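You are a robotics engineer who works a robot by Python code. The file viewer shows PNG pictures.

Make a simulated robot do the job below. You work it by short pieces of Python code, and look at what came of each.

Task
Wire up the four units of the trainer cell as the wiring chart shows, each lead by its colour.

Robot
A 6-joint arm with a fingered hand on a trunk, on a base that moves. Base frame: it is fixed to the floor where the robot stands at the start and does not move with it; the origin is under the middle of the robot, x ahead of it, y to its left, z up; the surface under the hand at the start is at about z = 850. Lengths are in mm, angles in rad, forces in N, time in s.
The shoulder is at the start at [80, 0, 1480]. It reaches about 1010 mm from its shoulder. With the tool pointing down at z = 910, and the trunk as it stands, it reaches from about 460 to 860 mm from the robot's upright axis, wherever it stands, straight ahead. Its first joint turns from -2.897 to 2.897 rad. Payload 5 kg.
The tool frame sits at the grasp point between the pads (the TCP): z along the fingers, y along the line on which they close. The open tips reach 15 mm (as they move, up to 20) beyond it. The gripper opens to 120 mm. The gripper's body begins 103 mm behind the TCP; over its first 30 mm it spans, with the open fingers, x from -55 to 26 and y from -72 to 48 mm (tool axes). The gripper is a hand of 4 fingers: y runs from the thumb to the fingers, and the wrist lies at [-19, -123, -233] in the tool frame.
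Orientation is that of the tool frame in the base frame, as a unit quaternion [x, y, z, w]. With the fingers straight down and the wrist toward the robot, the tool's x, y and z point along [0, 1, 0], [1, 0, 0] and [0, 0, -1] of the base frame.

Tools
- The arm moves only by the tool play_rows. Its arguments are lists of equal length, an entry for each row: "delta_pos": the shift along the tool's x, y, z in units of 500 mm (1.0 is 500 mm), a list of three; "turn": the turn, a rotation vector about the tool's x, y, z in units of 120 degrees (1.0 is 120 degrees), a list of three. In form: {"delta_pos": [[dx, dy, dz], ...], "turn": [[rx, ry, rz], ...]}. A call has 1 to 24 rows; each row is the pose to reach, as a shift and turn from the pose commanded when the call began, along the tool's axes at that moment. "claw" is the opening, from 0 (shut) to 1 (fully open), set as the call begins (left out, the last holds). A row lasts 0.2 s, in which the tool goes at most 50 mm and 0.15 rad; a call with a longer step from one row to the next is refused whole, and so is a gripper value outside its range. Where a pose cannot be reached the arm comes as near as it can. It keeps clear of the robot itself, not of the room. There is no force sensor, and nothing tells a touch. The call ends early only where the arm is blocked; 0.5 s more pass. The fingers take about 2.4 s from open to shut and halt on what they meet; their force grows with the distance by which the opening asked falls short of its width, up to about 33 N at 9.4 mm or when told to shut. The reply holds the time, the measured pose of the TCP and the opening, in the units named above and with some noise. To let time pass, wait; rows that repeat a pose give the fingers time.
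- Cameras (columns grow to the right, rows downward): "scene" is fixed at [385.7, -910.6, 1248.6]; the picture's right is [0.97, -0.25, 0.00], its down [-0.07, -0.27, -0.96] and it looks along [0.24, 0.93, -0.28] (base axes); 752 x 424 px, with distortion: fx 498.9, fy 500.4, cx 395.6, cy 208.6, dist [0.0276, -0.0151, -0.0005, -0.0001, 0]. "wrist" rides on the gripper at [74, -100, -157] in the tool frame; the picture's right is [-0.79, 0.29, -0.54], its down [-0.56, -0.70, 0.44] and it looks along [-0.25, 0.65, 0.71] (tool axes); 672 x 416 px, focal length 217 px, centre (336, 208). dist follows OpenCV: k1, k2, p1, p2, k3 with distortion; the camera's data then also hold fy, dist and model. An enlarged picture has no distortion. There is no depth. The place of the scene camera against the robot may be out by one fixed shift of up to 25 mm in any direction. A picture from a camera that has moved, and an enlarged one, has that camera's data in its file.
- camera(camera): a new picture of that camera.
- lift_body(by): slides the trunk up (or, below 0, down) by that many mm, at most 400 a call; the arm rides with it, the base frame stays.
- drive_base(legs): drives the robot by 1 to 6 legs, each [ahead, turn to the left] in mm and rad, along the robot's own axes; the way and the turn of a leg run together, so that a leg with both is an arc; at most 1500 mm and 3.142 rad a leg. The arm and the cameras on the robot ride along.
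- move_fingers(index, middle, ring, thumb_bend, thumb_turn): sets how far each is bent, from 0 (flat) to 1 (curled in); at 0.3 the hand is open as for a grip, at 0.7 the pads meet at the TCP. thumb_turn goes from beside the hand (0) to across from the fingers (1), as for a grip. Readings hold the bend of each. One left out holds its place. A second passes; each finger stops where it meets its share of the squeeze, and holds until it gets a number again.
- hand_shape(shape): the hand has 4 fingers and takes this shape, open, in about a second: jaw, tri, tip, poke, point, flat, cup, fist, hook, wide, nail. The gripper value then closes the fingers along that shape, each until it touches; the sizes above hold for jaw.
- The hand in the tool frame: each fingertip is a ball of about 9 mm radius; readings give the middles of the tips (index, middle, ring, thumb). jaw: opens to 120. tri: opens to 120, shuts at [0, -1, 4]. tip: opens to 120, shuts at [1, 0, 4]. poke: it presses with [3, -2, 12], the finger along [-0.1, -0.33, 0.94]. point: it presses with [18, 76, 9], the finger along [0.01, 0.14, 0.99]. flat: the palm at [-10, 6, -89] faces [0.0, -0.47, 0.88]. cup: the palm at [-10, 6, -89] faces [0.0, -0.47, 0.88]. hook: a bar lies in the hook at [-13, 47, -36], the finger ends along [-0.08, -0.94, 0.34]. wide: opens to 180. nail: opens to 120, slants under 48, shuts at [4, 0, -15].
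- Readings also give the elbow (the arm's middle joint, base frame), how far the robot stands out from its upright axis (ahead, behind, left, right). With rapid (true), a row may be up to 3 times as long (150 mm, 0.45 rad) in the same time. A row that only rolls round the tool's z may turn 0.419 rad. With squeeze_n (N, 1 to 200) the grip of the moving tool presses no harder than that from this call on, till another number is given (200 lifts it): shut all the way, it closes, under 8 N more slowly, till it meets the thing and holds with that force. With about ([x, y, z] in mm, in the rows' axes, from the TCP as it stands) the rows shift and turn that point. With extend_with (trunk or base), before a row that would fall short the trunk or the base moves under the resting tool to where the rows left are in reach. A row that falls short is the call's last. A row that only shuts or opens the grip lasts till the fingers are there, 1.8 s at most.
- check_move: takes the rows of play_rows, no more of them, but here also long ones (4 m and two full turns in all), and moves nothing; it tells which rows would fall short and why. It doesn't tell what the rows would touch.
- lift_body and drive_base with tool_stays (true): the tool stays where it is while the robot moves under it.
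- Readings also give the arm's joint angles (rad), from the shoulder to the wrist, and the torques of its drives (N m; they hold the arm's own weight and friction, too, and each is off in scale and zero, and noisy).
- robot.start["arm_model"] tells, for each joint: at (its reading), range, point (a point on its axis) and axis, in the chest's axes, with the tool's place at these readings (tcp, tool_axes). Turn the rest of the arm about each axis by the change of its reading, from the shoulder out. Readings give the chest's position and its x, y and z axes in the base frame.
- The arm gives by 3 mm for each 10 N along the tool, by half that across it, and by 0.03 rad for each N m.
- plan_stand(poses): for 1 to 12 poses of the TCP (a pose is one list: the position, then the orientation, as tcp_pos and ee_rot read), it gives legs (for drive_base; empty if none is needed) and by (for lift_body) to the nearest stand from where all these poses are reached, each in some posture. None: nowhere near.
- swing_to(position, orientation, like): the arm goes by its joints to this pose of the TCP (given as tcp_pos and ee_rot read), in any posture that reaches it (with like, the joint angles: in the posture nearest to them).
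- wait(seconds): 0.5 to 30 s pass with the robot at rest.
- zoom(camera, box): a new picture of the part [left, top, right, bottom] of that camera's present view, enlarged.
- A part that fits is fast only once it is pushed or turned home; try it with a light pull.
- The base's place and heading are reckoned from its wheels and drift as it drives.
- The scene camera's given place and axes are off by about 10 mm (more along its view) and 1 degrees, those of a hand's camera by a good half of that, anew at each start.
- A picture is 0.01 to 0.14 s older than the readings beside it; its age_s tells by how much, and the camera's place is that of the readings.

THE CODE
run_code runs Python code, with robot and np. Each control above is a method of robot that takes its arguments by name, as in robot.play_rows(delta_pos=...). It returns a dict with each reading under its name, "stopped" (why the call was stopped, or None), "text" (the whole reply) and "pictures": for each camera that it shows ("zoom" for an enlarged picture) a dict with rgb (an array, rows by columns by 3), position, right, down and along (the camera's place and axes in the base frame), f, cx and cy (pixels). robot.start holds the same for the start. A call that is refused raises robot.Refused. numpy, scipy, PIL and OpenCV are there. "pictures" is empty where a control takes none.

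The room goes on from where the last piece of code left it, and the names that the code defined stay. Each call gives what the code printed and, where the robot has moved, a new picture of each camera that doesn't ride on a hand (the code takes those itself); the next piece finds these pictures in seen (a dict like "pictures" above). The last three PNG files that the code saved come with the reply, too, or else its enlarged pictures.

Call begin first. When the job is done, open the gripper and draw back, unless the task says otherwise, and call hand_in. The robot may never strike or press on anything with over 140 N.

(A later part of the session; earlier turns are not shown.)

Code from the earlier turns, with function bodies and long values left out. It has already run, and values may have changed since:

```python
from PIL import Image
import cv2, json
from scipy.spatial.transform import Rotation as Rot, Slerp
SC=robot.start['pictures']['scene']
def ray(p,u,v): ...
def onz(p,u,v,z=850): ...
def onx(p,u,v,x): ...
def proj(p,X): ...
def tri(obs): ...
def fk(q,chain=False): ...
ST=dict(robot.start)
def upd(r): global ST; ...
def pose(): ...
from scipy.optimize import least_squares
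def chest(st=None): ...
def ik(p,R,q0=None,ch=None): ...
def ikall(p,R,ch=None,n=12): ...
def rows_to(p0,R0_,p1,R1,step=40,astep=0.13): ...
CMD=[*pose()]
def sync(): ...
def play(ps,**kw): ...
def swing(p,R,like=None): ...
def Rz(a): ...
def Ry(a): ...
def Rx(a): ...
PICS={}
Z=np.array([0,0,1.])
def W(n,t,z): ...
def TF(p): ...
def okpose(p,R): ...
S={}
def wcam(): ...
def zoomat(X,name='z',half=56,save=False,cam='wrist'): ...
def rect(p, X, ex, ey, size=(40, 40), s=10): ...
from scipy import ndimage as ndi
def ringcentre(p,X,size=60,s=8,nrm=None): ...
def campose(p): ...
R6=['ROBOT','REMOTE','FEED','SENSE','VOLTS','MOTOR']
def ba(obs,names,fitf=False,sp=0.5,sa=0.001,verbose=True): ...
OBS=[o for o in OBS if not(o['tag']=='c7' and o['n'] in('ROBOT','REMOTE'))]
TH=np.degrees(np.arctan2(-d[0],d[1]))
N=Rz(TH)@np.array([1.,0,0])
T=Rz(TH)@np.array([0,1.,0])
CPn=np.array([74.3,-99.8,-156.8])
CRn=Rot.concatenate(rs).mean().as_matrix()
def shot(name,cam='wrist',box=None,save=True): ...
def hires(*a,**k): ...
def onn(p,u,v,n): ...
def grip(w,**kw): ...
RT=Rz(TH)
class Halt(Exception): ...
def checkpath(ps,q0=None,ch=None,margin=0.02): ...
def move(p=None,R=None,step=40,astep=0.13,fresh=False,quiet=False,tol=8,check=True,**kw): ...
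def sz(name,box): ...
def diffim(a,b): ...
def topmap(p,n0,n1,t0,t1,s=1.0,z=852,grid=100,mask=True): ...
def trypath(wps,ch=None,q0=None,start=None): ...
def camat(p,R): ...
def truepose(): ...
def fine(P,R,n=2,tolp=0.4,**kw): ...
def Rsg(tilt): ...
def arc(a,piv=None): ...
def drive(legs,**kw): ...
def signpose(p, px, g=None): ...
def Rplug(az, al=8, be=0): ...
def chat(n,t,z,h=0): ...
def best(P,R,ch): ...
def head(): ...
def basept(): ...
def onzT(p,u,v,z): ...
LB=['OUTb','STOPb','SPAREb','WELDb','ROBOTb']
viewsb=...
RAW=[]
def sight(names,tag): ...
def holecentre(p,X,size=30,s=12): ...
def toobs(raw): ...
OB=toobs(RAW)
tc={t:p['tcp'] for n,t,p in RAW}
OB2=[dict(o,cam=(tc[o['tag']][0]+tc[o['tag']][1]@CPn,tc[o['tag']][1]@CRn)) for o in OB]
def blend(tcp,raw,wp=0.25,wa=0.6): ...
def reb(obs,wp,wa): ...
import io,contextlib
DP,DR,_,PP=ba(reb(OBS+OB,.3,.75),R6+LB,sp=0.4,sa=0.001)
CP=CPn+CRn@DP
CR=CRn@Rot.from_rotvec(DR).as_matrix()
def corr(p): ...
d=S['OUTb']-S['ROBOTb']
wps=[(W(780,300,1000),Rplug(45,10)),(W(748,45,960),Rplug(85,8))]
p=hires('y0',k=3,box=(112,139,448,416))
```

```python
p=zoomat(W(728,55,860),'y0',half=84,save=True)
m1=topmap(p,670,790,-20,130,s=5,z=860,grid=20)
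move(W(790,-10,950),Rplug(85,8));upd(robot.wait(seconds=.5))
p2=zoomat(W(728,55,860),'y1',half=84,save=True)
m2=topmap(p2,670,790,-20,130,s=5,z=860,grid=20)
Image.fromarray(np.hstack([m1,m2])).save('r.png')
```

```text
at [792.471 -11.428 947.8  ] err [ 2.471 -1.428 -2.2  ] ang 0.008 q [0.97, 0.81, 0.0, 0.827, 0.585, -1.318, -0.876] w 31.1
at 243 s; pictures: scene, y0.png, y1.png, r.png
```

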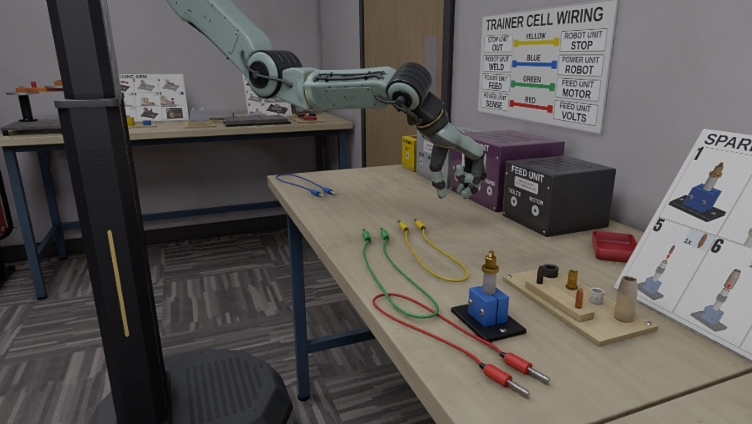

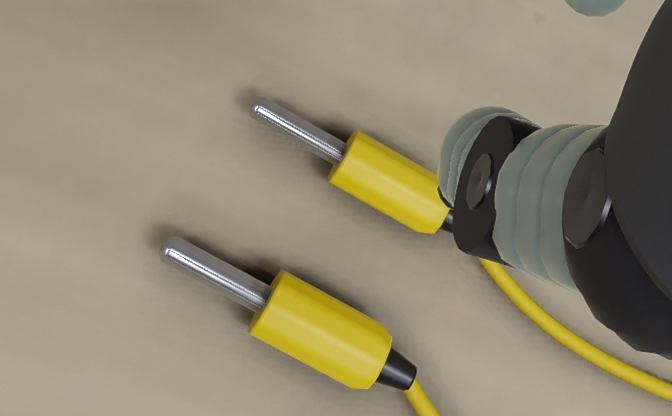

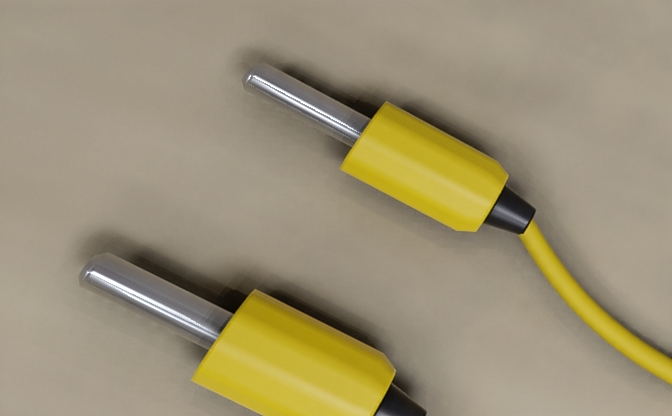

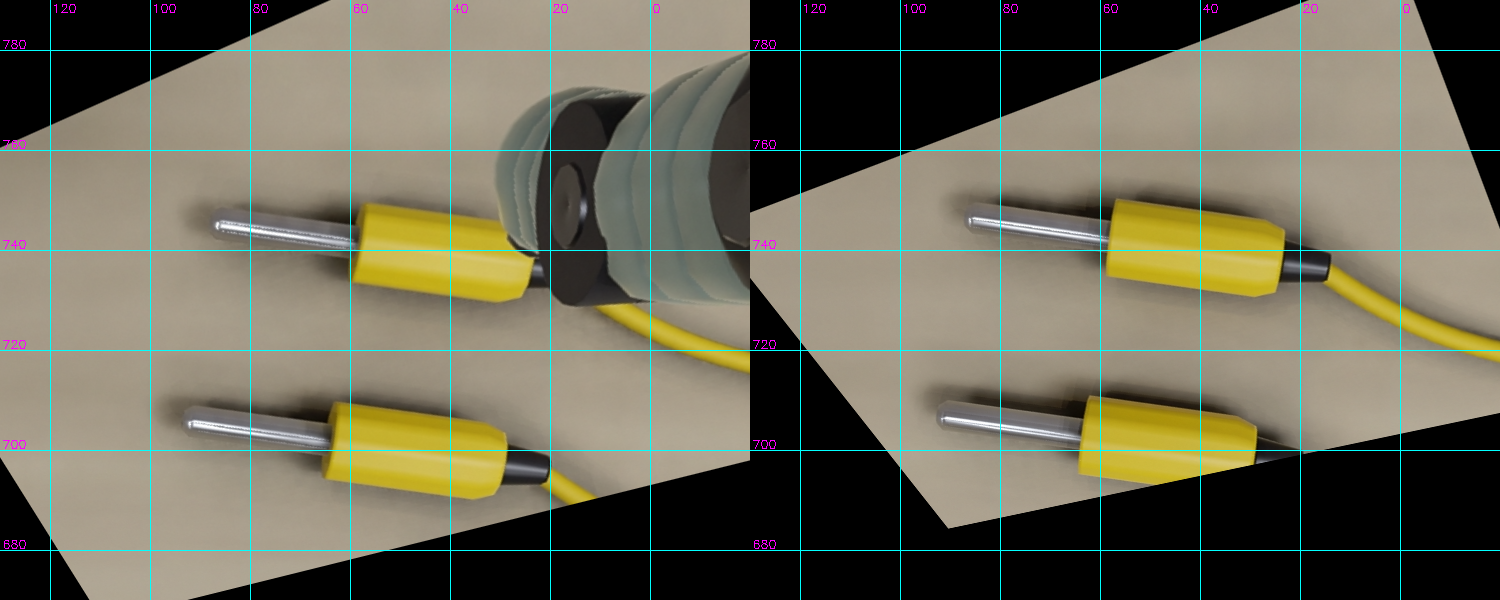

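```python
SW=dict(ROBOT=279.5,REMOTE=225.1,FEED=166.0,SENSE=111.4,VOLTS=7.0,MOTOR=-73.0,WELD=374.55,SPARE=444.6,STOP=514.5,OUT=624.4)
NF=970.;ZS=901.2;ZT=851.
ORG=np.zeros(3)
def W(n,t,z): return ORG+N*n+T*t+Z*z
def TP(p): return TF(np.array(p,float)-ORG)
def setframe(P):
    global ORG,N,T,RT,TH
    A=np.array([[NF,SW[n]] for n in P]);B=np.array([P[n][:2] for n in P])
    a=A-A.mean(0);b=B-B.mean(0);th=np.arctan2((a[:,0]*b[:,1]-a[:,1]*b[:,0]).sum(),(a*b).sum())
    TH=np.degrees(th);RT=Rz(TH);N=RT[:,0].copy();T=RT[:,1].copy()
    ORG=np.r_[B.mean(0)-RT[:2,:2]@A.mean(0),0]
    for n in SW: S[n]=P[n].copy() if n in P else W(NF,SW[n],ZS)
    print('frame',TH,ORG,{n:TP(P[n]).round(1).tolist() for n in P})
Y2tip=W(745.5,87.5,858.5);Y1tip=W(706.3,93.2,858.5);Y2f=W(742.3,57.7,858.5);Y2r=W(737.8,23.5,858.5)
setframe({n[:-1]:S[n] for n in LB})
def basept():
    x,y,h=ST['robot x, y, heading'];return TP(np.array([x,y,0]))
import inspect
def move(p=None,R=None,step=40,astep=0.13,fresh=False,quiet=False,tol=8,check=True,**kw):
    if fresh: sync()
    p=CMD[0] if p is None else np.array(p,float);R=CMD[1] if R is None else R
    ps=rows_to(CMD[0],CMD[1],p,R,step,astep)
    if check:
        ok,info=checkpath(ps)
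        if not ok: raise Halt('path not reachable %s of %d'%(info,len(ps)))
    r=play(ps,**kw)
    pp,RR=pose();ae=np.linalg.norm(Rot.from_matrix(RR@R.T).as_rotvec())
    if not quiet: print('at',TP(pp),'err',TF(pp-p),'ang %.3f'%ae,'q',ST['joint angles'],'w',ST['grip_width'])
    if r['stopped'] or np.linalg.norm(pp-p)>tol or ae>0.08:
        print(r['text']);sync();raise Halt('fell short')
    return r
move(W(640,200,1050),Rplug(85,8))
SCC=dict(SC)
print(TP(Y2tip),TP(Y1tip))
shot('sa',cam='scene',box=[395,130,520,200.5]);shot('sb',cam='scene',box=[440,160,565,230.5]);shot('sc',cam='scene',box=[340,190,465,260.5]);
```

```text
frame 8.574063652546407 [-2.637 10.674  0.   ] {'OUT': [970.0, 624.4, 901.3], 'STOP': [970.0, 514.5, 901.2], 'SPARE': [970.0, 444.6, 901.2], 'WELD': [970.0, 374.5, 901.1], 'ROBOT': [970.0, 279.5, 901.2]}
at [ 641.363  198.93  1044.   ] err [ 1.363 -1.07  -6.   ] ang 0.010 q [0.962, 0.239, 0.0, 2.124, 0.597, -1.918, -0.468] w 31.1
[745.346  86.002 858.5  ] [706.077  91.204 858.5  ]
at 245 s; pictures: scene, sa.png, sb.png, sc.png
```

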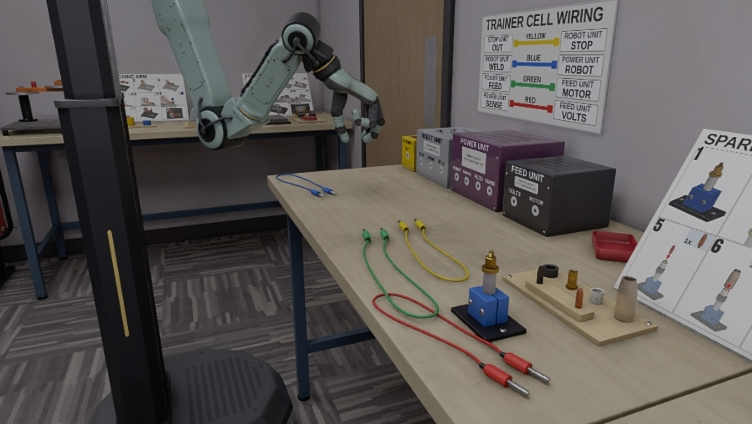

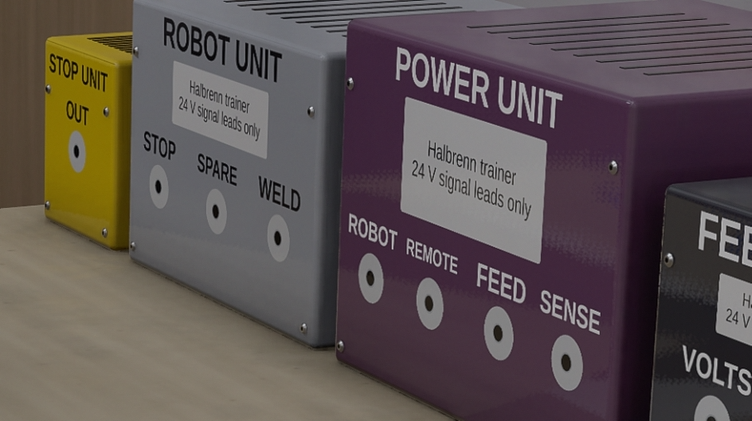

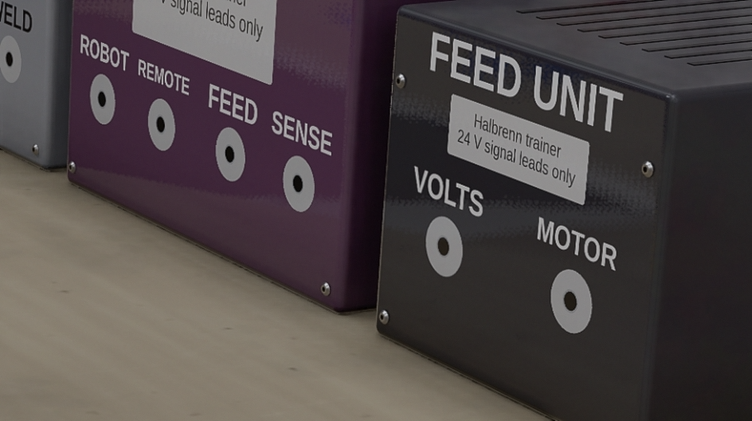

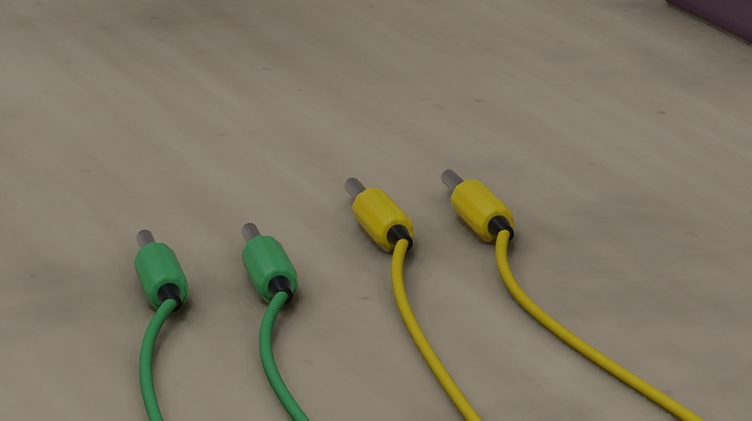

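```python
def darkcentre(p,u,v,r=7):
    g=p['rgb'].astype(float).mean(2);u,v=int(round(u)),int(round(v))
    pa=g[v-r-4:v+r+5,u-r:u+r+1];lo=pa.min();hi=np.percentile(pa,85)
    lab,n=ndi.label(pa<(lo+hi)/2);k=lab[r+4,r];m=ndi.binary_dilation(lab==k);w=np.clip(hi-pa,0,None)*m
    yy,xx=np.mgrid[:pa.shape[0],:pa.shape[1]]
    return u-r+(w*xx).sum()/w.sum()+.5,v-r-4+(w*yy).sum()/w.sum()+.5
SO=[]
for nm,key,uv in [('OUT','sa',(76,151)),('STOP','sa',(158,186)),('SPARE','sa',(216,211)),('WELD','sa',(277,238)),('ROBOT','sa',(370,277)),('REMOTE','sa',(429,302)),('FEED','sa',(497,333)),('SENSE','sa',(566,362)),('VOLTS','sb',(443,246)),('MOTOR','sb',(570,301))]:
    p=PICS[key];u,v=darkcentre(p,*uv);SO.append((nm,np.array([NF,SW[nm],ZS]),np.array([(u-p['cx'])/p['f'],(v-p['cy'])/p['f']]),1.))
p=PICS['sc']
for nm,X,uv in [('y2',TP(Y2tip),(448,175)),('y1',TP(Y1tip),(351,183))]:
    SO.append((nm,X,np.array([(uv[0]-p['cx'])/p['f'],(uv[1]-p['cy'])/p['f']]),.3))
c0=TP(SC['position']);Rc0=RT.T@np.array([SC['right'],SC['down'],SC['along']]).T;U,_,Vt=np.linalg.svd(Rc0);Rc0=U@Vt
def f(x,raw=False):
    c=c0+x[:3];R=Rc0@Rot.from_rotvec(x[3:]).as_matrix();res=[]
    for nm,X,xy,w in SO:
        Y=R.T@(X-c);res+=list((Y[:2]/Y[2]-xy)*3000*w)
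    return np.array(res) if raw else np.r_[res,x[:3]/25,x[3:]/.02]
s=least_squares(f,np.zeros(6));print(s.x[:3],np.degrees(s.x[3:]),f(s.x,True).round(1),np.sqrt(np.diag(np.linalg.inv(s.jac.T@s.jac))))
SCp=c0+s.x[:3];SCR=Rc0@Rot.from_rotvec(s.x[3:]).as_matrix();print(SCp)
def scorr(p):
    p['position']=W(*SCp);p['right'],p['down'],p['along']=(RT@SCR).T;return p
def shot(name,cam='wrist',box=None,save=True):
    r=robot.camera(camera=cam) if box is None else robot.zoom(camera=cam,box=[float(b) for b in box])
    p=r['pictures'][cam if box is None else 'zoom'];p['tcp']=pose();PICS[name]=p
    corr(p) if cam=='wrist' else scorr(p)
    if save: Image.fromarray(p['rgb']).save(name+'.png')
    return p
def zoomat(X,name='z',half=56,save=False,cam='wrist'):
    if cam=='wrist': u,v=proj(wcam(),X);Wd,Hh=672,416
    else: u,v=proj(scorr(dict(SC)),X);Wd,Hh=752,424
    hh=half*Hh/Wd
    u=np.clip(u,half+.01,Wd-half-.01);v=np.clip(v,hh+.01,Hh-hh-.01)
    return shot(name,cam=cam,box=[u-half,v-hh,u+half,v+hh],save=save)
upd(robot.wait(seconds=1));print(TP(pose()[0]),TP(CMD[0]),ST['chest position'])
```

```text
[ 10.425  30.025 -18.121] [-0.88   0.247 -0.445] [-0.9 -0.4 -0.4 -0.1 -0.  -0.   0.4  0.2  1.1  0.6  0.9  0.3  0.1  0.  -0.1 -0.1 -0.6 -0.3 -0.3 -0.2 -0.6  0.2 -0.1  0.1] [4.119 1.897 3.346 0.002 0.002 0.004]
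[ 257.071 -938.849 1230.479]
[ 640.943  199.499 1044.3  ] [ 640.  200. 1050.] [117.4, 510.2, 1444.3]
at 246 s; pictures: scene
```

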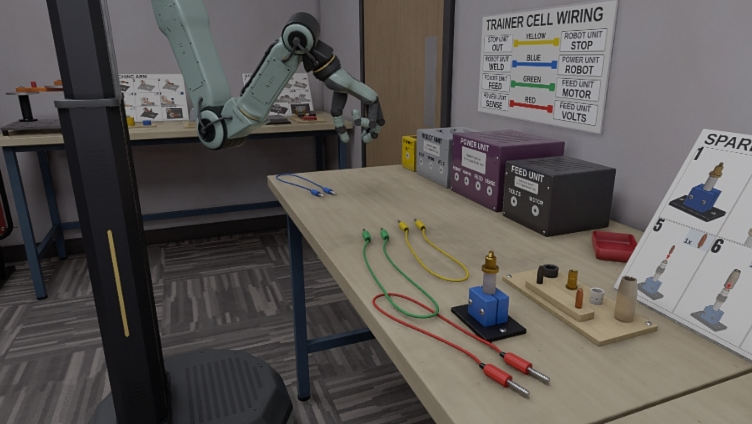

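```python
def fine(P,R,n=3,tolp=0.5,tola=0.004,maxe=9,quiet=False):
    for k in range(n):
        p,Rr=truepose();e=P-p;er=Rot.from_matrix(R@Rr.T).as_rotvec()
        if np.linalg.norm(e)<tolp and np.linalg.norm(er)<tola: break
        if np.linalg.norm(e)>maxe: raise Halt('too far off %s'%e)
        g=1 if k==0 else .7
        move(CMD[0]+e*g,Rot.from_rotvec(er*g).as_matrix()@CMD[1],quiet=True,check=False,tol=12)
    p,Rr=truepose()
    if not quiet: print('fine err',TF(p-P),Rot.from_matrix(Rr@R.T).as_rotvec()*1000)
    CMD[0],CMD[1]=np.array(P,float).copy(),R.copy()
AL=22;BE=0
PINCH=np.array([0.3,-0.3,4.3])
def hd(v): return np.degrees(np.arctan2(v@T,v@N))
upd(robot.hand_shape(shape='tip'));grip(26);upd(robot.wait(seconds=.7));print(ST['fingertips'])
d=(Y2tip-Y2r)/np.linalg.norm(Y2tip-Y2r);az=hd(d);print(az)
Gp=Y2f-d*20;Gp[2]=ZT+9.8
Rg=Rplug(az,AL,BE);Pg=Gp-Rg@PINCH
print([ (Rg@np.array(f)).round(1) for f in ST['fingertips']])
print(trypath([(Pg+Z*60,Rg),(Pg,Rg)]))
move(Pg+Z*70,Rg,tol=12);fine(Pg+Z*70,Rg)
move(Pg+Z*22,Rg,step=15);fine(Pg+Z*22,Rg)
def look(X,name='r',hw=56,hs=40):
    a=zoomat(X,'lw',half=hw);b=zoomat(X,'ls',half=hs,cam='scene')
    Image.fromarray(np.hstack([a['rgb'],b['rgb'][:416]])).save(name+'.png');return a,b
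a,b=look(Gp+d*10,hw=70,hs=62)
Image.fromarray(topmap(a,690,790,-20,110,s=6,z=858.5,grid=10)).save('r2.png')
```

```text
[[1.5, 22.0, 4.8], [-12.7, -3.9, -55.9], [-32.9, -8.4, -65.1], [0.2, -22.6, 2.9]]
83.86637112885647
[array([21.8,  4.1, -3.9]), array([ -2.5, -32.9,  47.1]), array([ -6.1, -55.2,  48. ]), array([-22.6,   0.3,  -2.6])]
(True, array([ 1.048,  0.741,  0.   ,  0.654,  0.751, -1.307, -0.952]))
at [741.749  35.032 932.   ] err [ 1.266  0.664 -2.675] ang 0.009 q [1.045, 0.691, 0.0, 0.946, 0.723, -1.491, -0.78] w 28.2
fine err [-0.988 -0.002  0.762] [ 0.851 -0.393  7.607]
at [740.494  35.424 889.1  ] err [0.01  1.056 2.425] ang 0.007 q [1.049, 0.712, 0.0, 0.778, 0.738, -1.386, -0.89] w 28.2
fine err [-0.319  0.602 -1.645] [ 1.707  1.801 -0.658]
at 257 s; pictures: scene, r.png, r2.png
```

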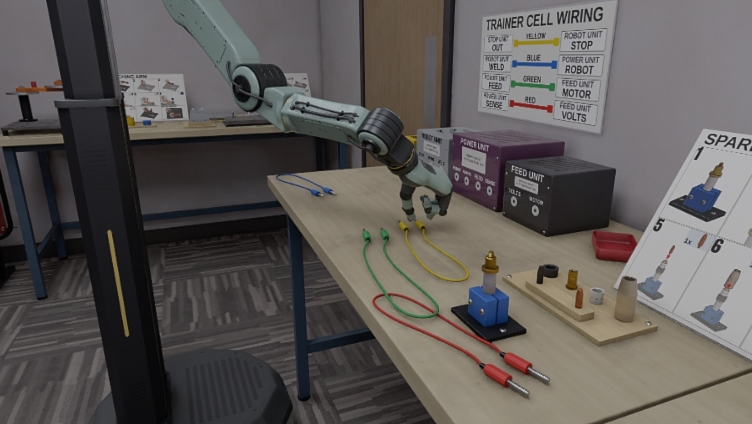

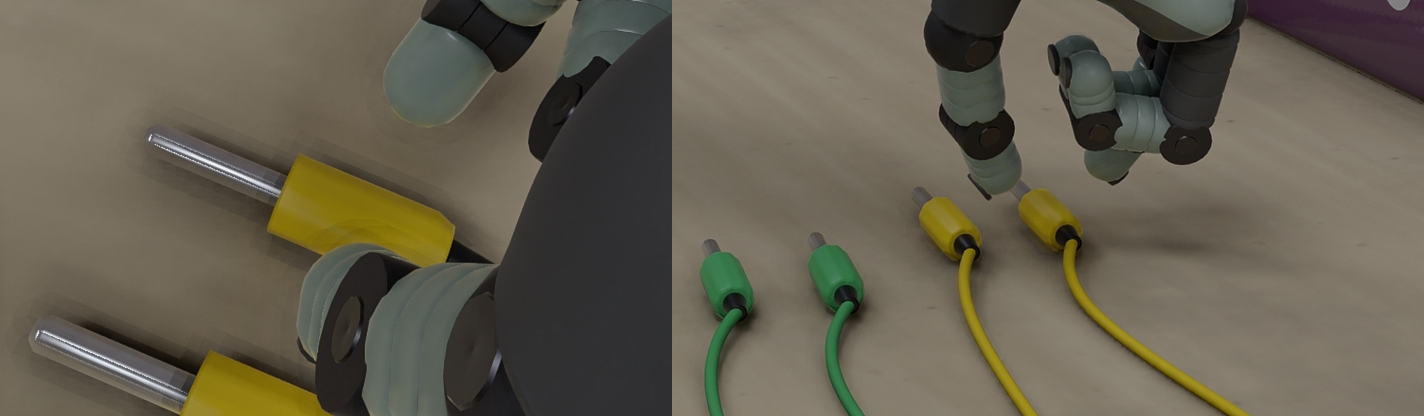

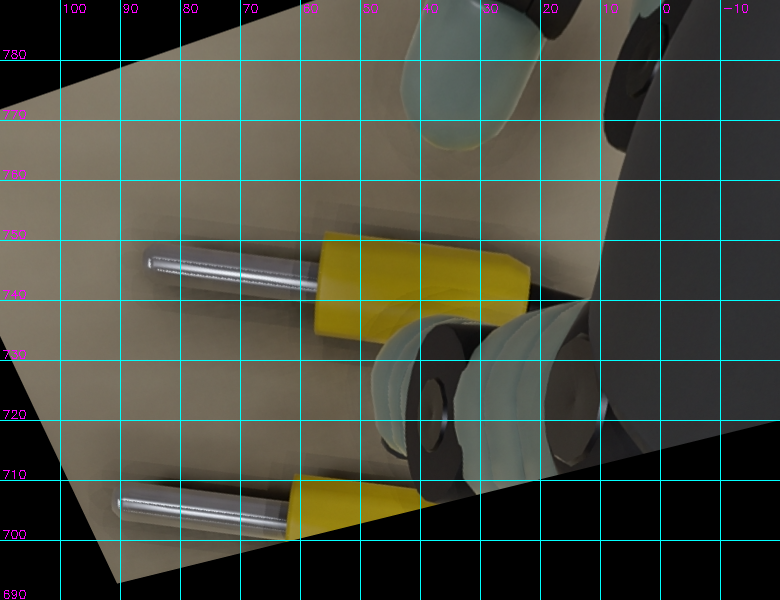

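```python
for dz in (8,4,2,0,-1.5):
    move(Pg+Z*dz,Rg,step=10,quiet=True)
    p,R=truepose();print(dz,TF(pose()[0]-Pg),TF(p-Pg),ST['fingertips'][0],ST['fingertips'][3],ST['joint torques'])
    if dz==0: break
a,b=look(Gp+d*10,hw=70,hs=30)
```

```text
8 [-0.49   0.423  6.825] [-0.122  0.376  6.576] [1.5, 22.0, 4.8] [0.2, -22.6, 2.9] [-1.3, 22.66, 0.54, 7.61, 0.99, 0.22, 0.39]
4 [ 0.221 -0.898  2.825] [ 0.419 -0.447  2.526] [1.5, 22.0, 4.8] [0.2, -22.6, 2.9] [-1.45, 22.05, 1.22, 7.32, 0.91, 0.27, 0.32]
2 [-0.49   0.423  0.725] [-0.249  0.532  0.862] [1.5, 22.0, 4.8] [0.2, -22.6, 2.9] [-1.29, 21.38, 0.66, 8.34, 0.65, 0.14, 0.39]
0 [ 0.083 -0.472  1.425] [ 0.101 -0.272  1.262] [1.5, 22.0, 4.8] [0.6, -23.4, 2.8] [-1.18, 21.41, 0.0, 6.48, 0.48, 0.39, 0.19]
at 259 s; pictures: scene, r.png
```

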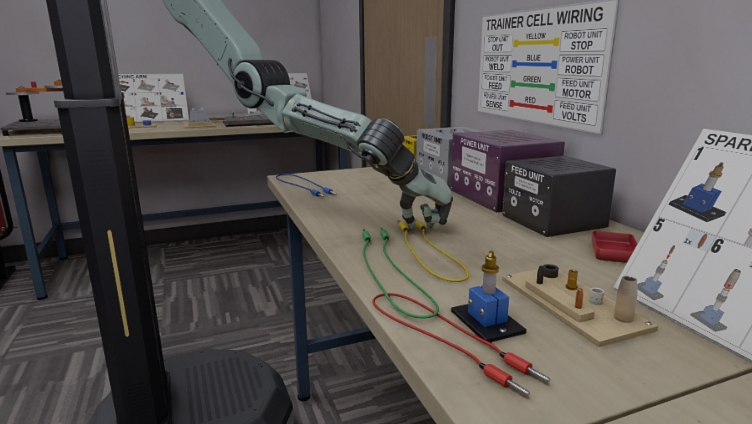

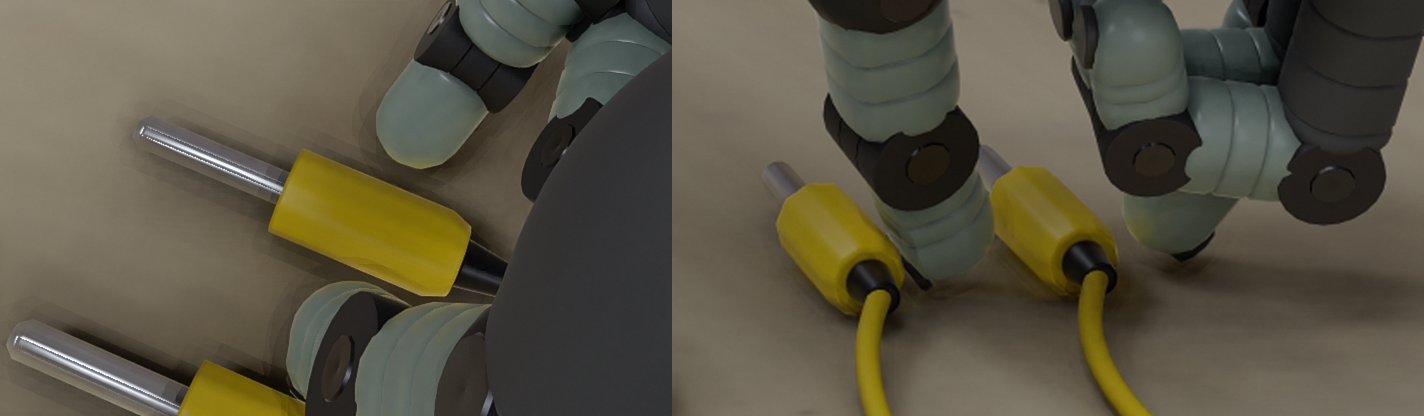

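```python
move(Pg+Z*1.2,Rg,quiet=True)
grip(0,squeeze_n=12);upd(robot.wait(seconds=.7));print(ST['grip_width'],ST['fingertips'],TF(pose()[0]-Pg))
a1,b1=look(Gp+d*10,hw=70,hs=30)
grip(0,squeeze_n=200);upd(robot.wait(seconds=.7));print(ST['grip_width'],ST['fingertips'],TF(pose()[0]-Pg))
a2,b2=look(Gp+d*10,hw=70,hs=30)
move(Pg+Z*40,Rg,step=8);upd(robot.wait(seconds=.7));print(ST['grip_width'],ST['fingertips'])
a3,b3=look(Gp+d*10+Z*40,hw=70,hs=30)
Image.fromarray(np.vstack([np.hstack([a['rgb'],b['rgb'][:416]]) for a,b in ((a1,b1),(a2,b2),(a3,b3))])).save('r.png')
```

```text
11.6 [[2.2, 15.4, 5.2], [-10.9, -3.5, -68.3], [-32.8, -7.0, -76.7], [1.3, -13.5, 3.5]] [ 0.478 -0.532  1.225]
9.1 [[2.1, 13.7, 3.7], [-11.4, -3.0, -69.6], [-33.4, -4.6, -76.7], [1.4, -12.1, 2.6]] [ 0.394 -0.418  1.725]
at [739.86   33.901 902.7  ] err [-0.624 -0.467 -1.975] ang 0.004 q [1.049, 0.698, 0.0, 0.852, 0.73, -1.422, -0.843] w 10.3
10.3 [[2.1, 13.7, 5.2], [-10.6, -1.6, -70.4], [-32.5, -4.6, -79.5], [1.4, -12.1, 2.6]]
at 265 s; pictures: scene, r.png
```

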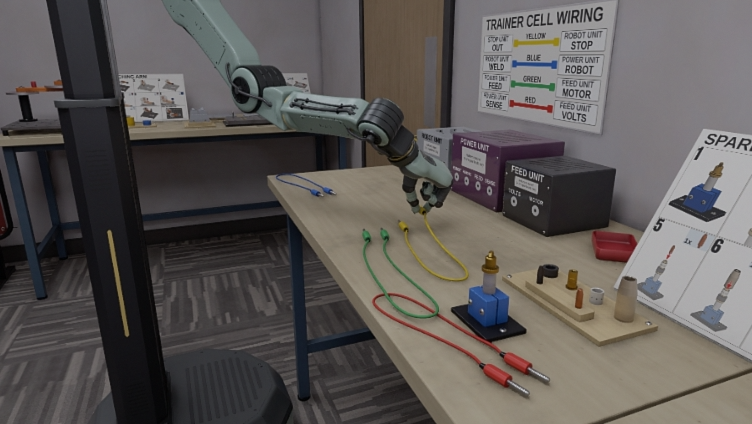

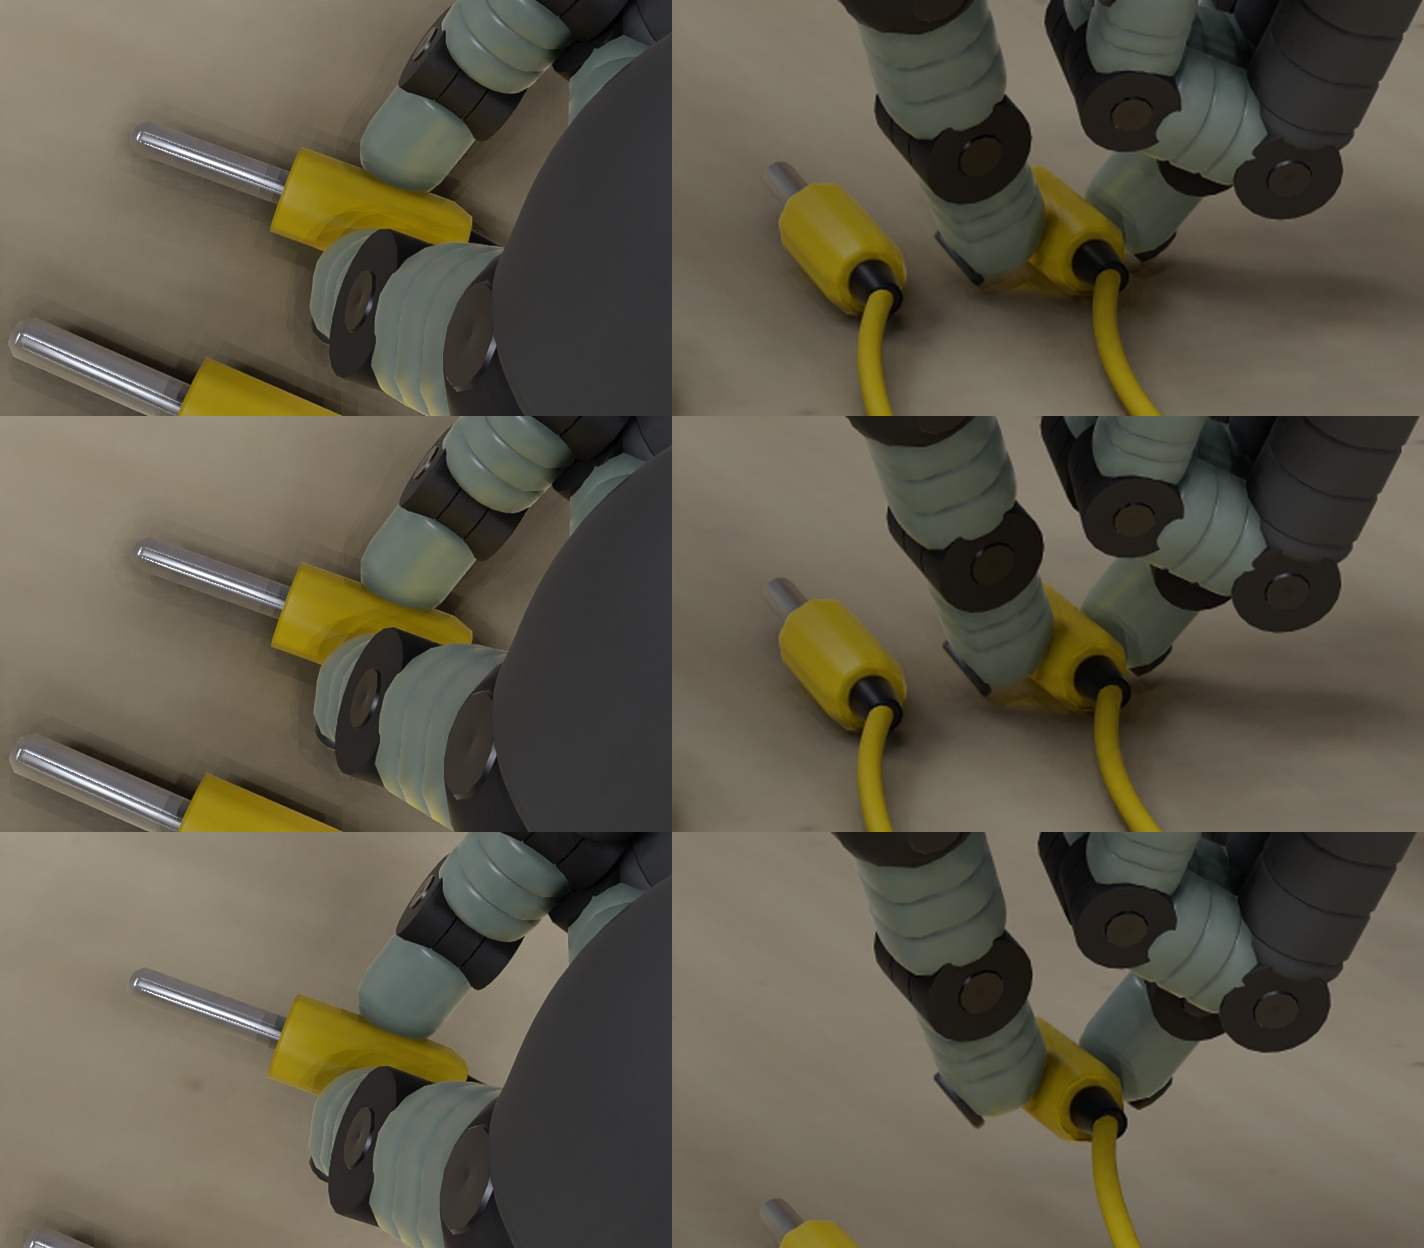

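```python
def Pat(X,R): return np.array(X,float)-R@PINCH
R1=Rplug(55,AL);R2=Rplug(0,AL)
wps=[(Pat(W(800,250,905),R1),R1),(Pat(W(860,514.5,905),R2),R2)]
print(trypath(wps))
for P,Rt in wps: move(P,Rt,step=20,astep=.07,tol=10)
fine(*wps[-1]);print(ST['grip_width'],ST['fingertips'])
a,b=look(W(895,514.5,902),hw=70,hs=30)
```

```text
(True, array([-0.288,  0.318,  0.   ,  1.503, -0.732, -1.662,  1.889]))
at [799.23  249.256 909.7  ] err [0.068 0.976 0.825] ang 0.004 q [0.627, 0.161, 0.0, 1.724, 0.314, -1.216, 0.14] w 7.9
at [859.898 513.464 909.5  ] err [ 1.787 -0.736  0.625] ang 0.007 q [-0.288, 0.325, 0.0, 1.496, -0.735, -1.663, 1.895] w 0.0
fine err [-0.255  0.187 -0.23 ] [ 0.812 -1.627  4.109]
0.0 [[3.6, 7.3, 5.1], [-11.2, -2.3, -69.9], [-33.1, -4.4, -77.4], [-0.4, -4.5, 3.2]]
at 272 s; pictures: scene, r.png
```

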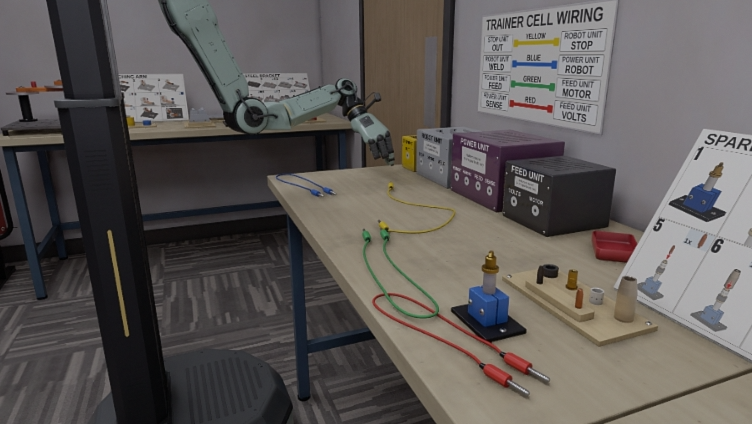

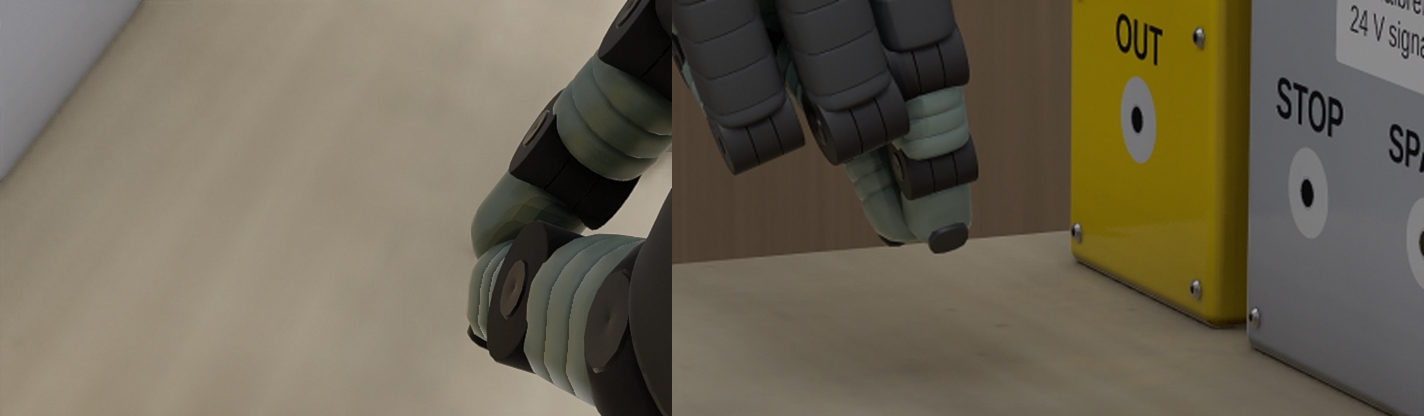

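```python
move(W(830,400,960),Rplug(50,10),tol=10)
upd(robot.hand_shape(shape='nail'));grip(25);upd(robot.wait(seconds=1));print(ST['grip_width'],ST['fingertips'],ST['bend'])
p=hires('y2',k=2)
Image.fromarray(topmap(p,500,1000,-100,650,s=1.5,z=858.5,grid=50)).save('r2.png')
move(W(700,-60,1060),Rplug(63,0),tol=10);upd(robot.wait(seconds=.5))
ims=[]
for w in (25,12):
    grip(w);upd(robot.wait(seconds=1));print(ST['grip_width'],ST['fingertips'])
    X=pose()[0]+pose()[1]@np.array([3,0,-20]);a,b=look(X,hw=56,hs=30);ims.append(np.hstack([a['rgb'],b['rgb'][:416]]))
Image.fromarray(np.vstack(ims)).save('r.png')
```

```text
at [830.494 398.261 960.4  ] err [ 0.494 -1.739  0.4  ] ang 0.004 q [0.143, 0.182, 0.0, 1.909, -0.22, -1.463, 0.595] w 0.0
26.0 [[3.6, 21.4, -14.6], [-10.9, -4.8, -55.9], [-32.7, -8.2, -65.4], [3.2, -22.6, -16.6]] [0.72, 0.93, 0.95, 0.48, 1.0]
at [ 700.167  -60.334 1060.9  ] err [ 0.167 -0.334  0.9  ] ang 0.007 q [1.052, 0.66, 0.0, 1.47, 0.318, -1.566, -0.457] w 26.0
26.0 [[3.6, 21.4, -14.6], [-10.9, -4.8, -55.9], [-32.9, -8.2, -64.3], [3.2, -22.6, -16.6]]
12.0 [[4.4, 15.5, -15.2], [-10.4, -3.7, -54.9], [-33.2, -9.2, -65.3], [3.3, -16.0, -17.2]]
at 286 s; pictures: scene, y2.png, r2.png, r.png
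```

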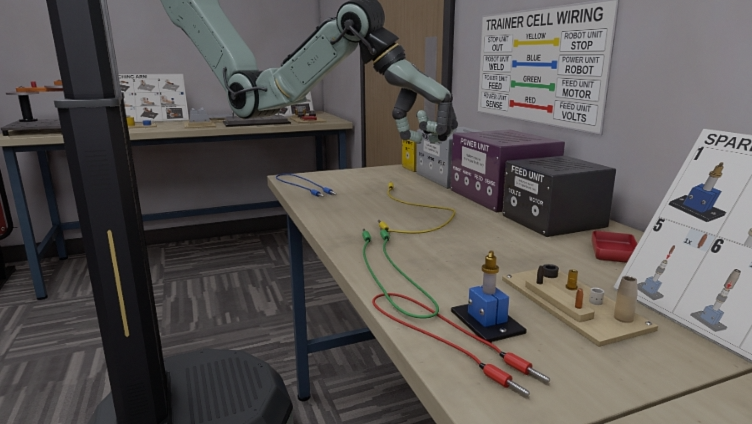

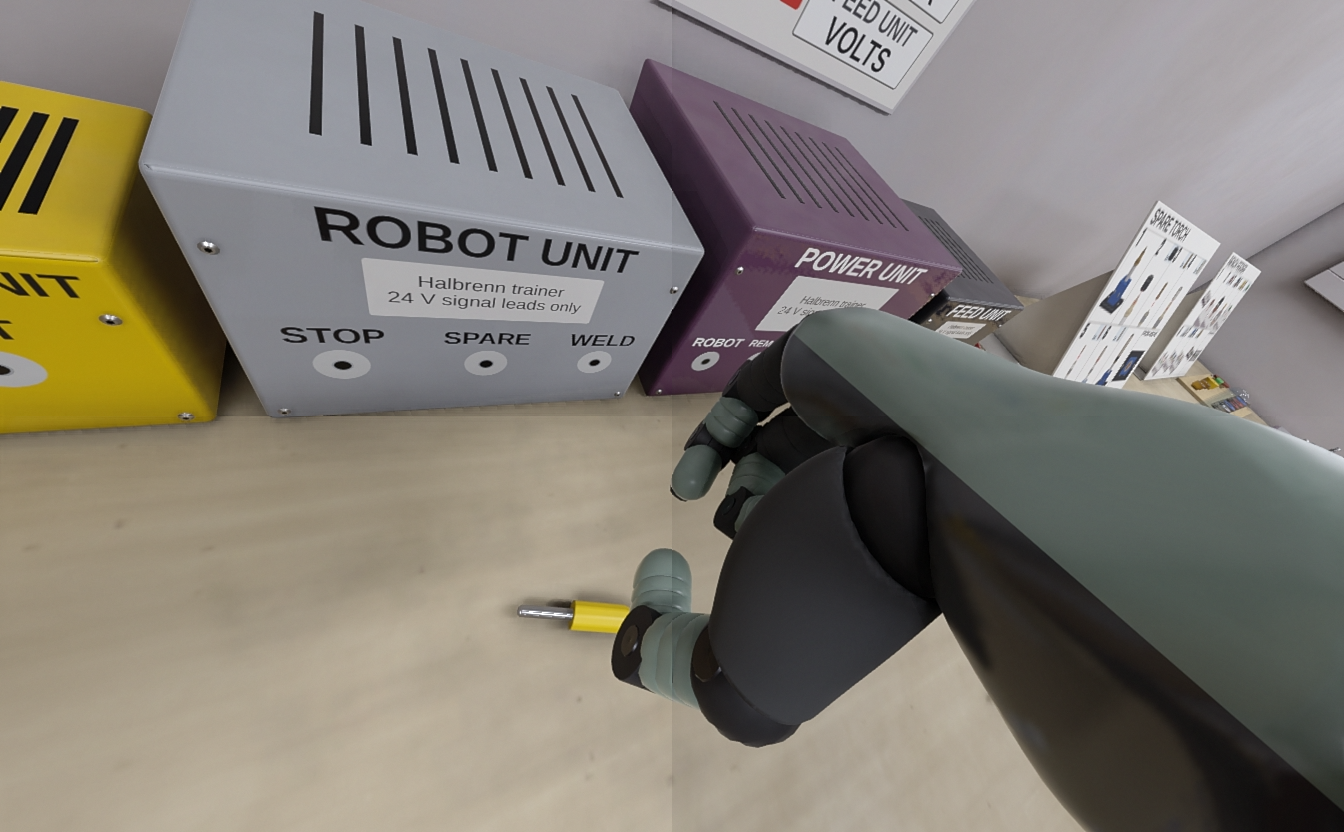

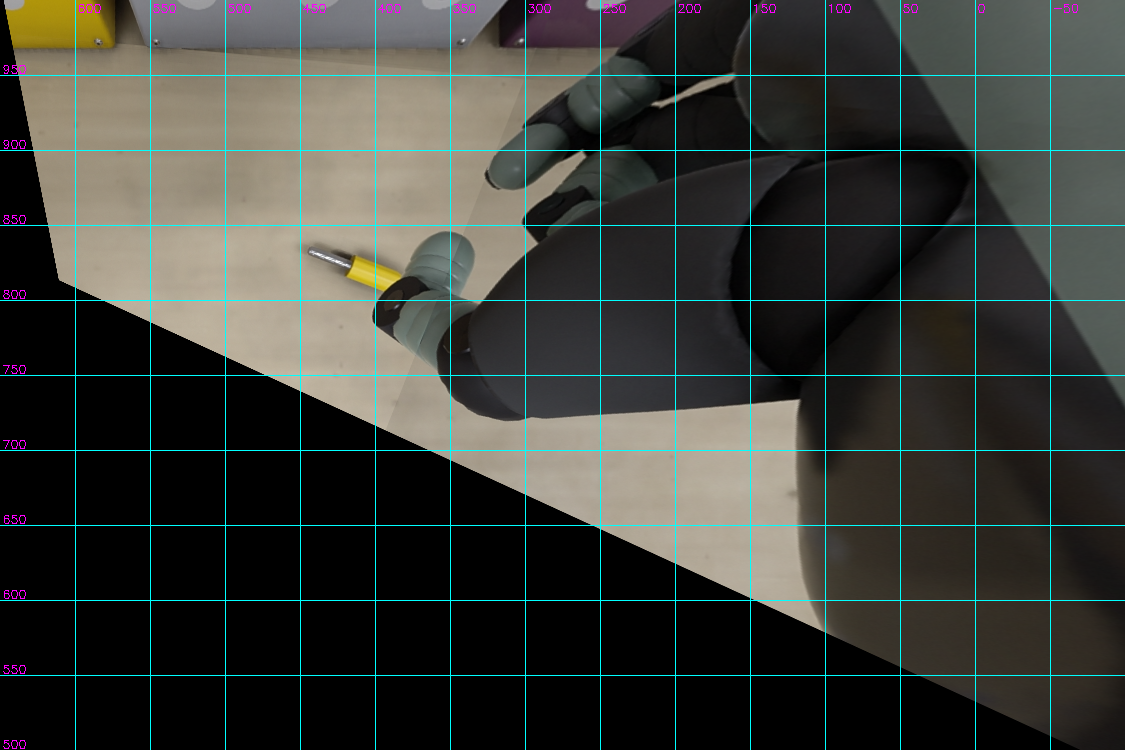

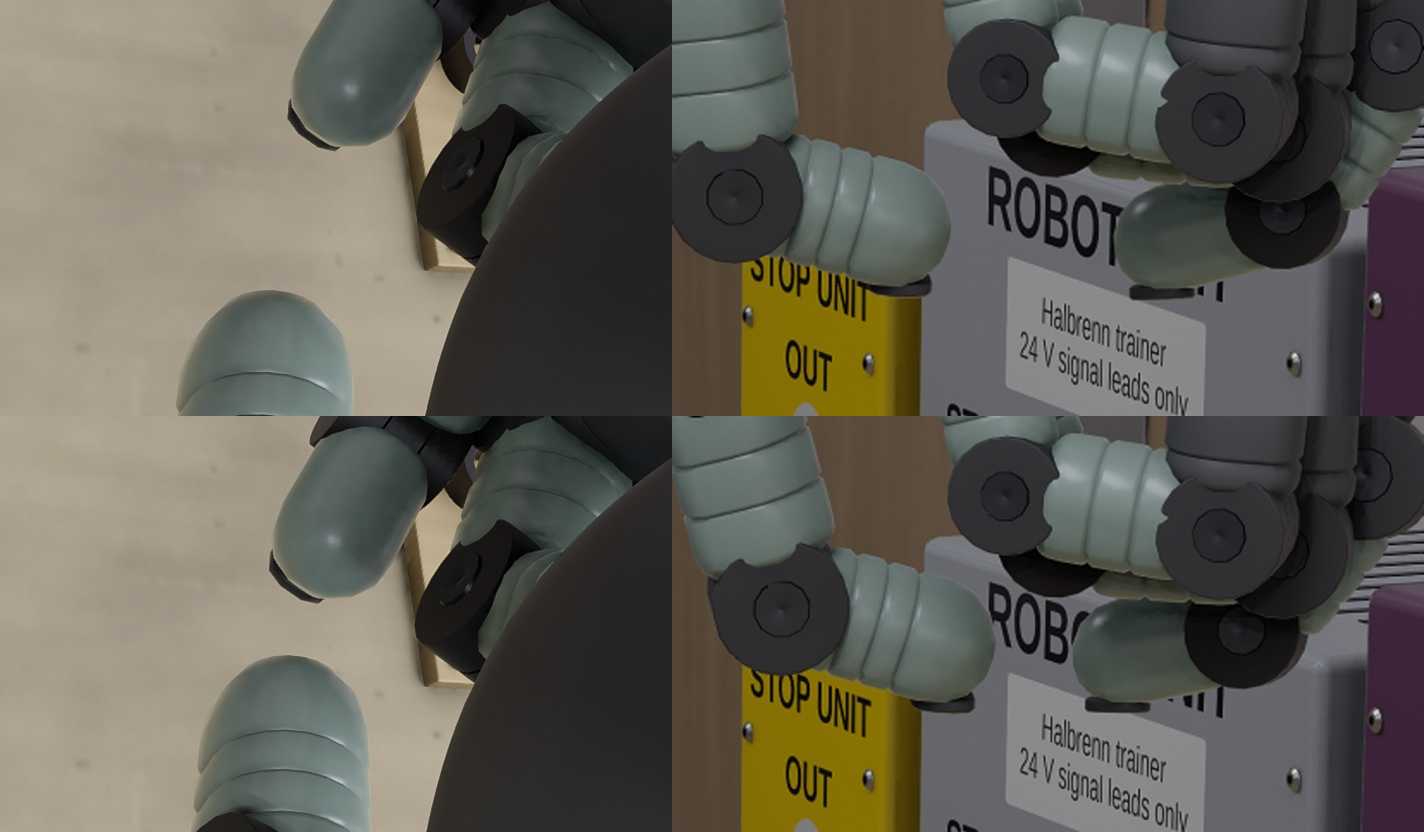

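```python
def cmask(im,col):
    h=cv2.cvtColor(im,cv2.COLOR_RGB2HSV).astype(int);H,Sa,V=h[...,0],h[...,1],h[...,2]
    if col=='y': return (H>17)&(H<35)&(Sa>150)&(V>50)
    if col=='g': return (H>55)&(H<85)&(Sa>100)&(V>30)
    if col=='b': return (H>100)&(H<122)&(Sa>120)&(V>35)
    if col=='r': return ((H<8)|(H>172))&(Sa>120)&(V>40)
def findplug(p,X,az,col,half=55,s=6,show=None):
    c=TP(X);im=rect(p,W(c[0],c[1],ZT+7.4),-T,-N,(2*half,2*half),s).copy()
    m=ndi.binary_fill_holes(cv2.morphologyEx(cmask(im,col).astype(np.uint8),cv2.MORPH_CLOSE,np.ones((5,5),np.uint8)))
    k=cv2.getStructuringElement(cv2.MORPH_ELLIPSE,(8*s+1,8*s+1))
    core=cv2.morphologyEx(m.astype(np.uint8),cv2.MORPH_OPEN,k)>0
    lab,n=ndi.label(core)
    if n==0: raise Halt('no plug seen')
    cs=ndi.center_of_mass(core,lab,range(1,n+1));j=int(np.argmin([np.hypot(a-half*s,b-half*s) for a,b in cs]))+1
    mm=m&ndi.binary_dilation(lab==j,iterations=2*s)
    yy,xx=np.nonzero(mm);Pn=np.c_[c[0]+half-(yy+.5)/s,c[1]+half-(xx+.5)/s];ce=Pn.mean(0)
    w,v=np.linalg.eigh(np.cov(Pn.T));dv=v[:,1]
    if dv@[np.cos(np.radians(az)),np.sin(np.radians(az))]<0: dv=-dv
    for it in range(3):
        sv=np.array([-dv[1],dv[0]]);a=(Pn-ce)@dv;b=(Pn-ce)@sv
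        bins=np.arange(-9,11,1.);mid=[];wd=[]
        for x in bins:
            q=b[(a>=x)&(a<x+1)];mid.append((q.max()+q.min())/2);wd.append(q.max()-q.min())
        k1,k0=np.polyfit(bins+.5,mid,1);ce=ce+sv*k0;dv=dv+sv*k1;dv/=np.linalg.norm(dv)
    sv=np.array([-dv[1],dv[0]]);a=(Pn-ce)@dv;b=(Pn-ce)@sv;hw=np.median(wd)/2
    fr=np.mean([np.percentile(a[(sg*b>hw-2)],99.5) for sg in(1,-1)]);L=a.max()-a.min()
    F=ce+dv*fr;Fw=W(F[0],F[1],ZT+7.4);dw=N*dv[0]+T*dv[1]
    px=lambda q:(int((c[1]+half-q[1])*s),int((c[0]+half-q[0])*s))
    cv2.line(im,px(F-dv*34),px(F+dv*30),(255,0,255),1);cv2.line(im,px(F-sv*10),px(F+sv*10),(255,0,255),1)
    print('plug front',F.round(1),'az %.1f'%hd(dw),'len %.1f width %.1f +-%.1f'%(L,2*hw,np.std(wd)))
    return Fw,dw,im
def survey(X,az,col,al=10,h=90):
    R=Rplug(az,al);dv=RT@Rz(az)@np.array([1.,0,0]);sv=np.cross(Z,dv)
    P=X-dv*35-sv*20;P[2]=ZT+h
    move(P,R,tol=12);upd(robot.wait(seconds=.5))
    p=zoomat(X,'sv',half=84);return findplug(p,X,az,col)
NP=np.array([3.7,-0.3,-15.8]);AL=15
grip(26)
move(W(780,300,1000),Rplug(70,10),tol=12)
F,d,im=survey(W(818,402,858.5),70,'y');Image.fromarray(im).save('r2.png')
def approach(F,d,back=20,al=None,pinch=None,h0=11.5):
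    al=AL if al is None else al;pinch=NP if pinch is None else pinch
    Rg=Rplug(hd(d),al);G=F-d*back;G[2]=ZT+h0;Pg=G-Rg@pinch
    move(Pg+Z*50,Rg,tol=12);fine(Pg+Z*50,Rg,n=1,quiet=True)
    move(Pg+Z*15,Rg,step=15,quiet=True);fine(Pg+Z*15,Rg,n=2)
    for dz in (7,3,1,-1,-2.5):
        move(Pg+Z*dz,Rg,step=10,quiet=True);p,R=truepose();e=TF(p-Pg);print(dz,e,ST['fingertips'][0],ST['fingertips'][3])
        if dz<=-1 and e[2]-dz>1.5: break
    return G,Pg,Rg
G,Pg,Rg=approach(F,d)
a,b=look(G+d*10,hw=70,hs=30)
```

```text
at [779.024 299.025 999.   ] err [-0.976 -0.975 -1.   ] ang 0.007 q [0.515, 0.206, 0.0, 2.005, 0.216, -1.581, 0.002] w 25.7
at [822.788 361.903 941.3  ] err [-2.036 -0.367  0.3  ] ang 0.007 q [0.337, 0.182, 0.0, 1.852, 0.112, -1.382, 0.122] w 26.1
plug front [822.8 416.9] az 69.0 len 35.7 width 15.8 +-0.0
at [813.836 398.446 896.7  ] err [-2.296 -0.112  0.419] ang 0.007 q [0.298, 0.098, 0.0, 1.801, 0.15, -1.23, 0.19] w 26.1
fine err [-0.566 -0.473 -0.102] [0.185 2.147 3.203]
7 [-1.468  0.225  7.416] [4.4, 22.7, -15.0] [2.7, -23.2, -17.3]
3 [-0.597 -0.102  3.799] [4.4, 22.7, -15.0] [2.7, -23.2, -17.3]
1 [-0.357  0.514  2.104] [4.4, 22.7, -15.0] [2.7, -23.2, -17.3]
-1 [-0.573 -0.004 -0.04 ] [4.4, 22.7, -15.0] [2.7, -23.2, -17.3]
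-2.5 [-1.259  0.158 -1.789] [4.4, 22.7, -15.0] [2.7, -23.2, -17.3]
at 298 s; pictures: scene, r2.png, r.png
```

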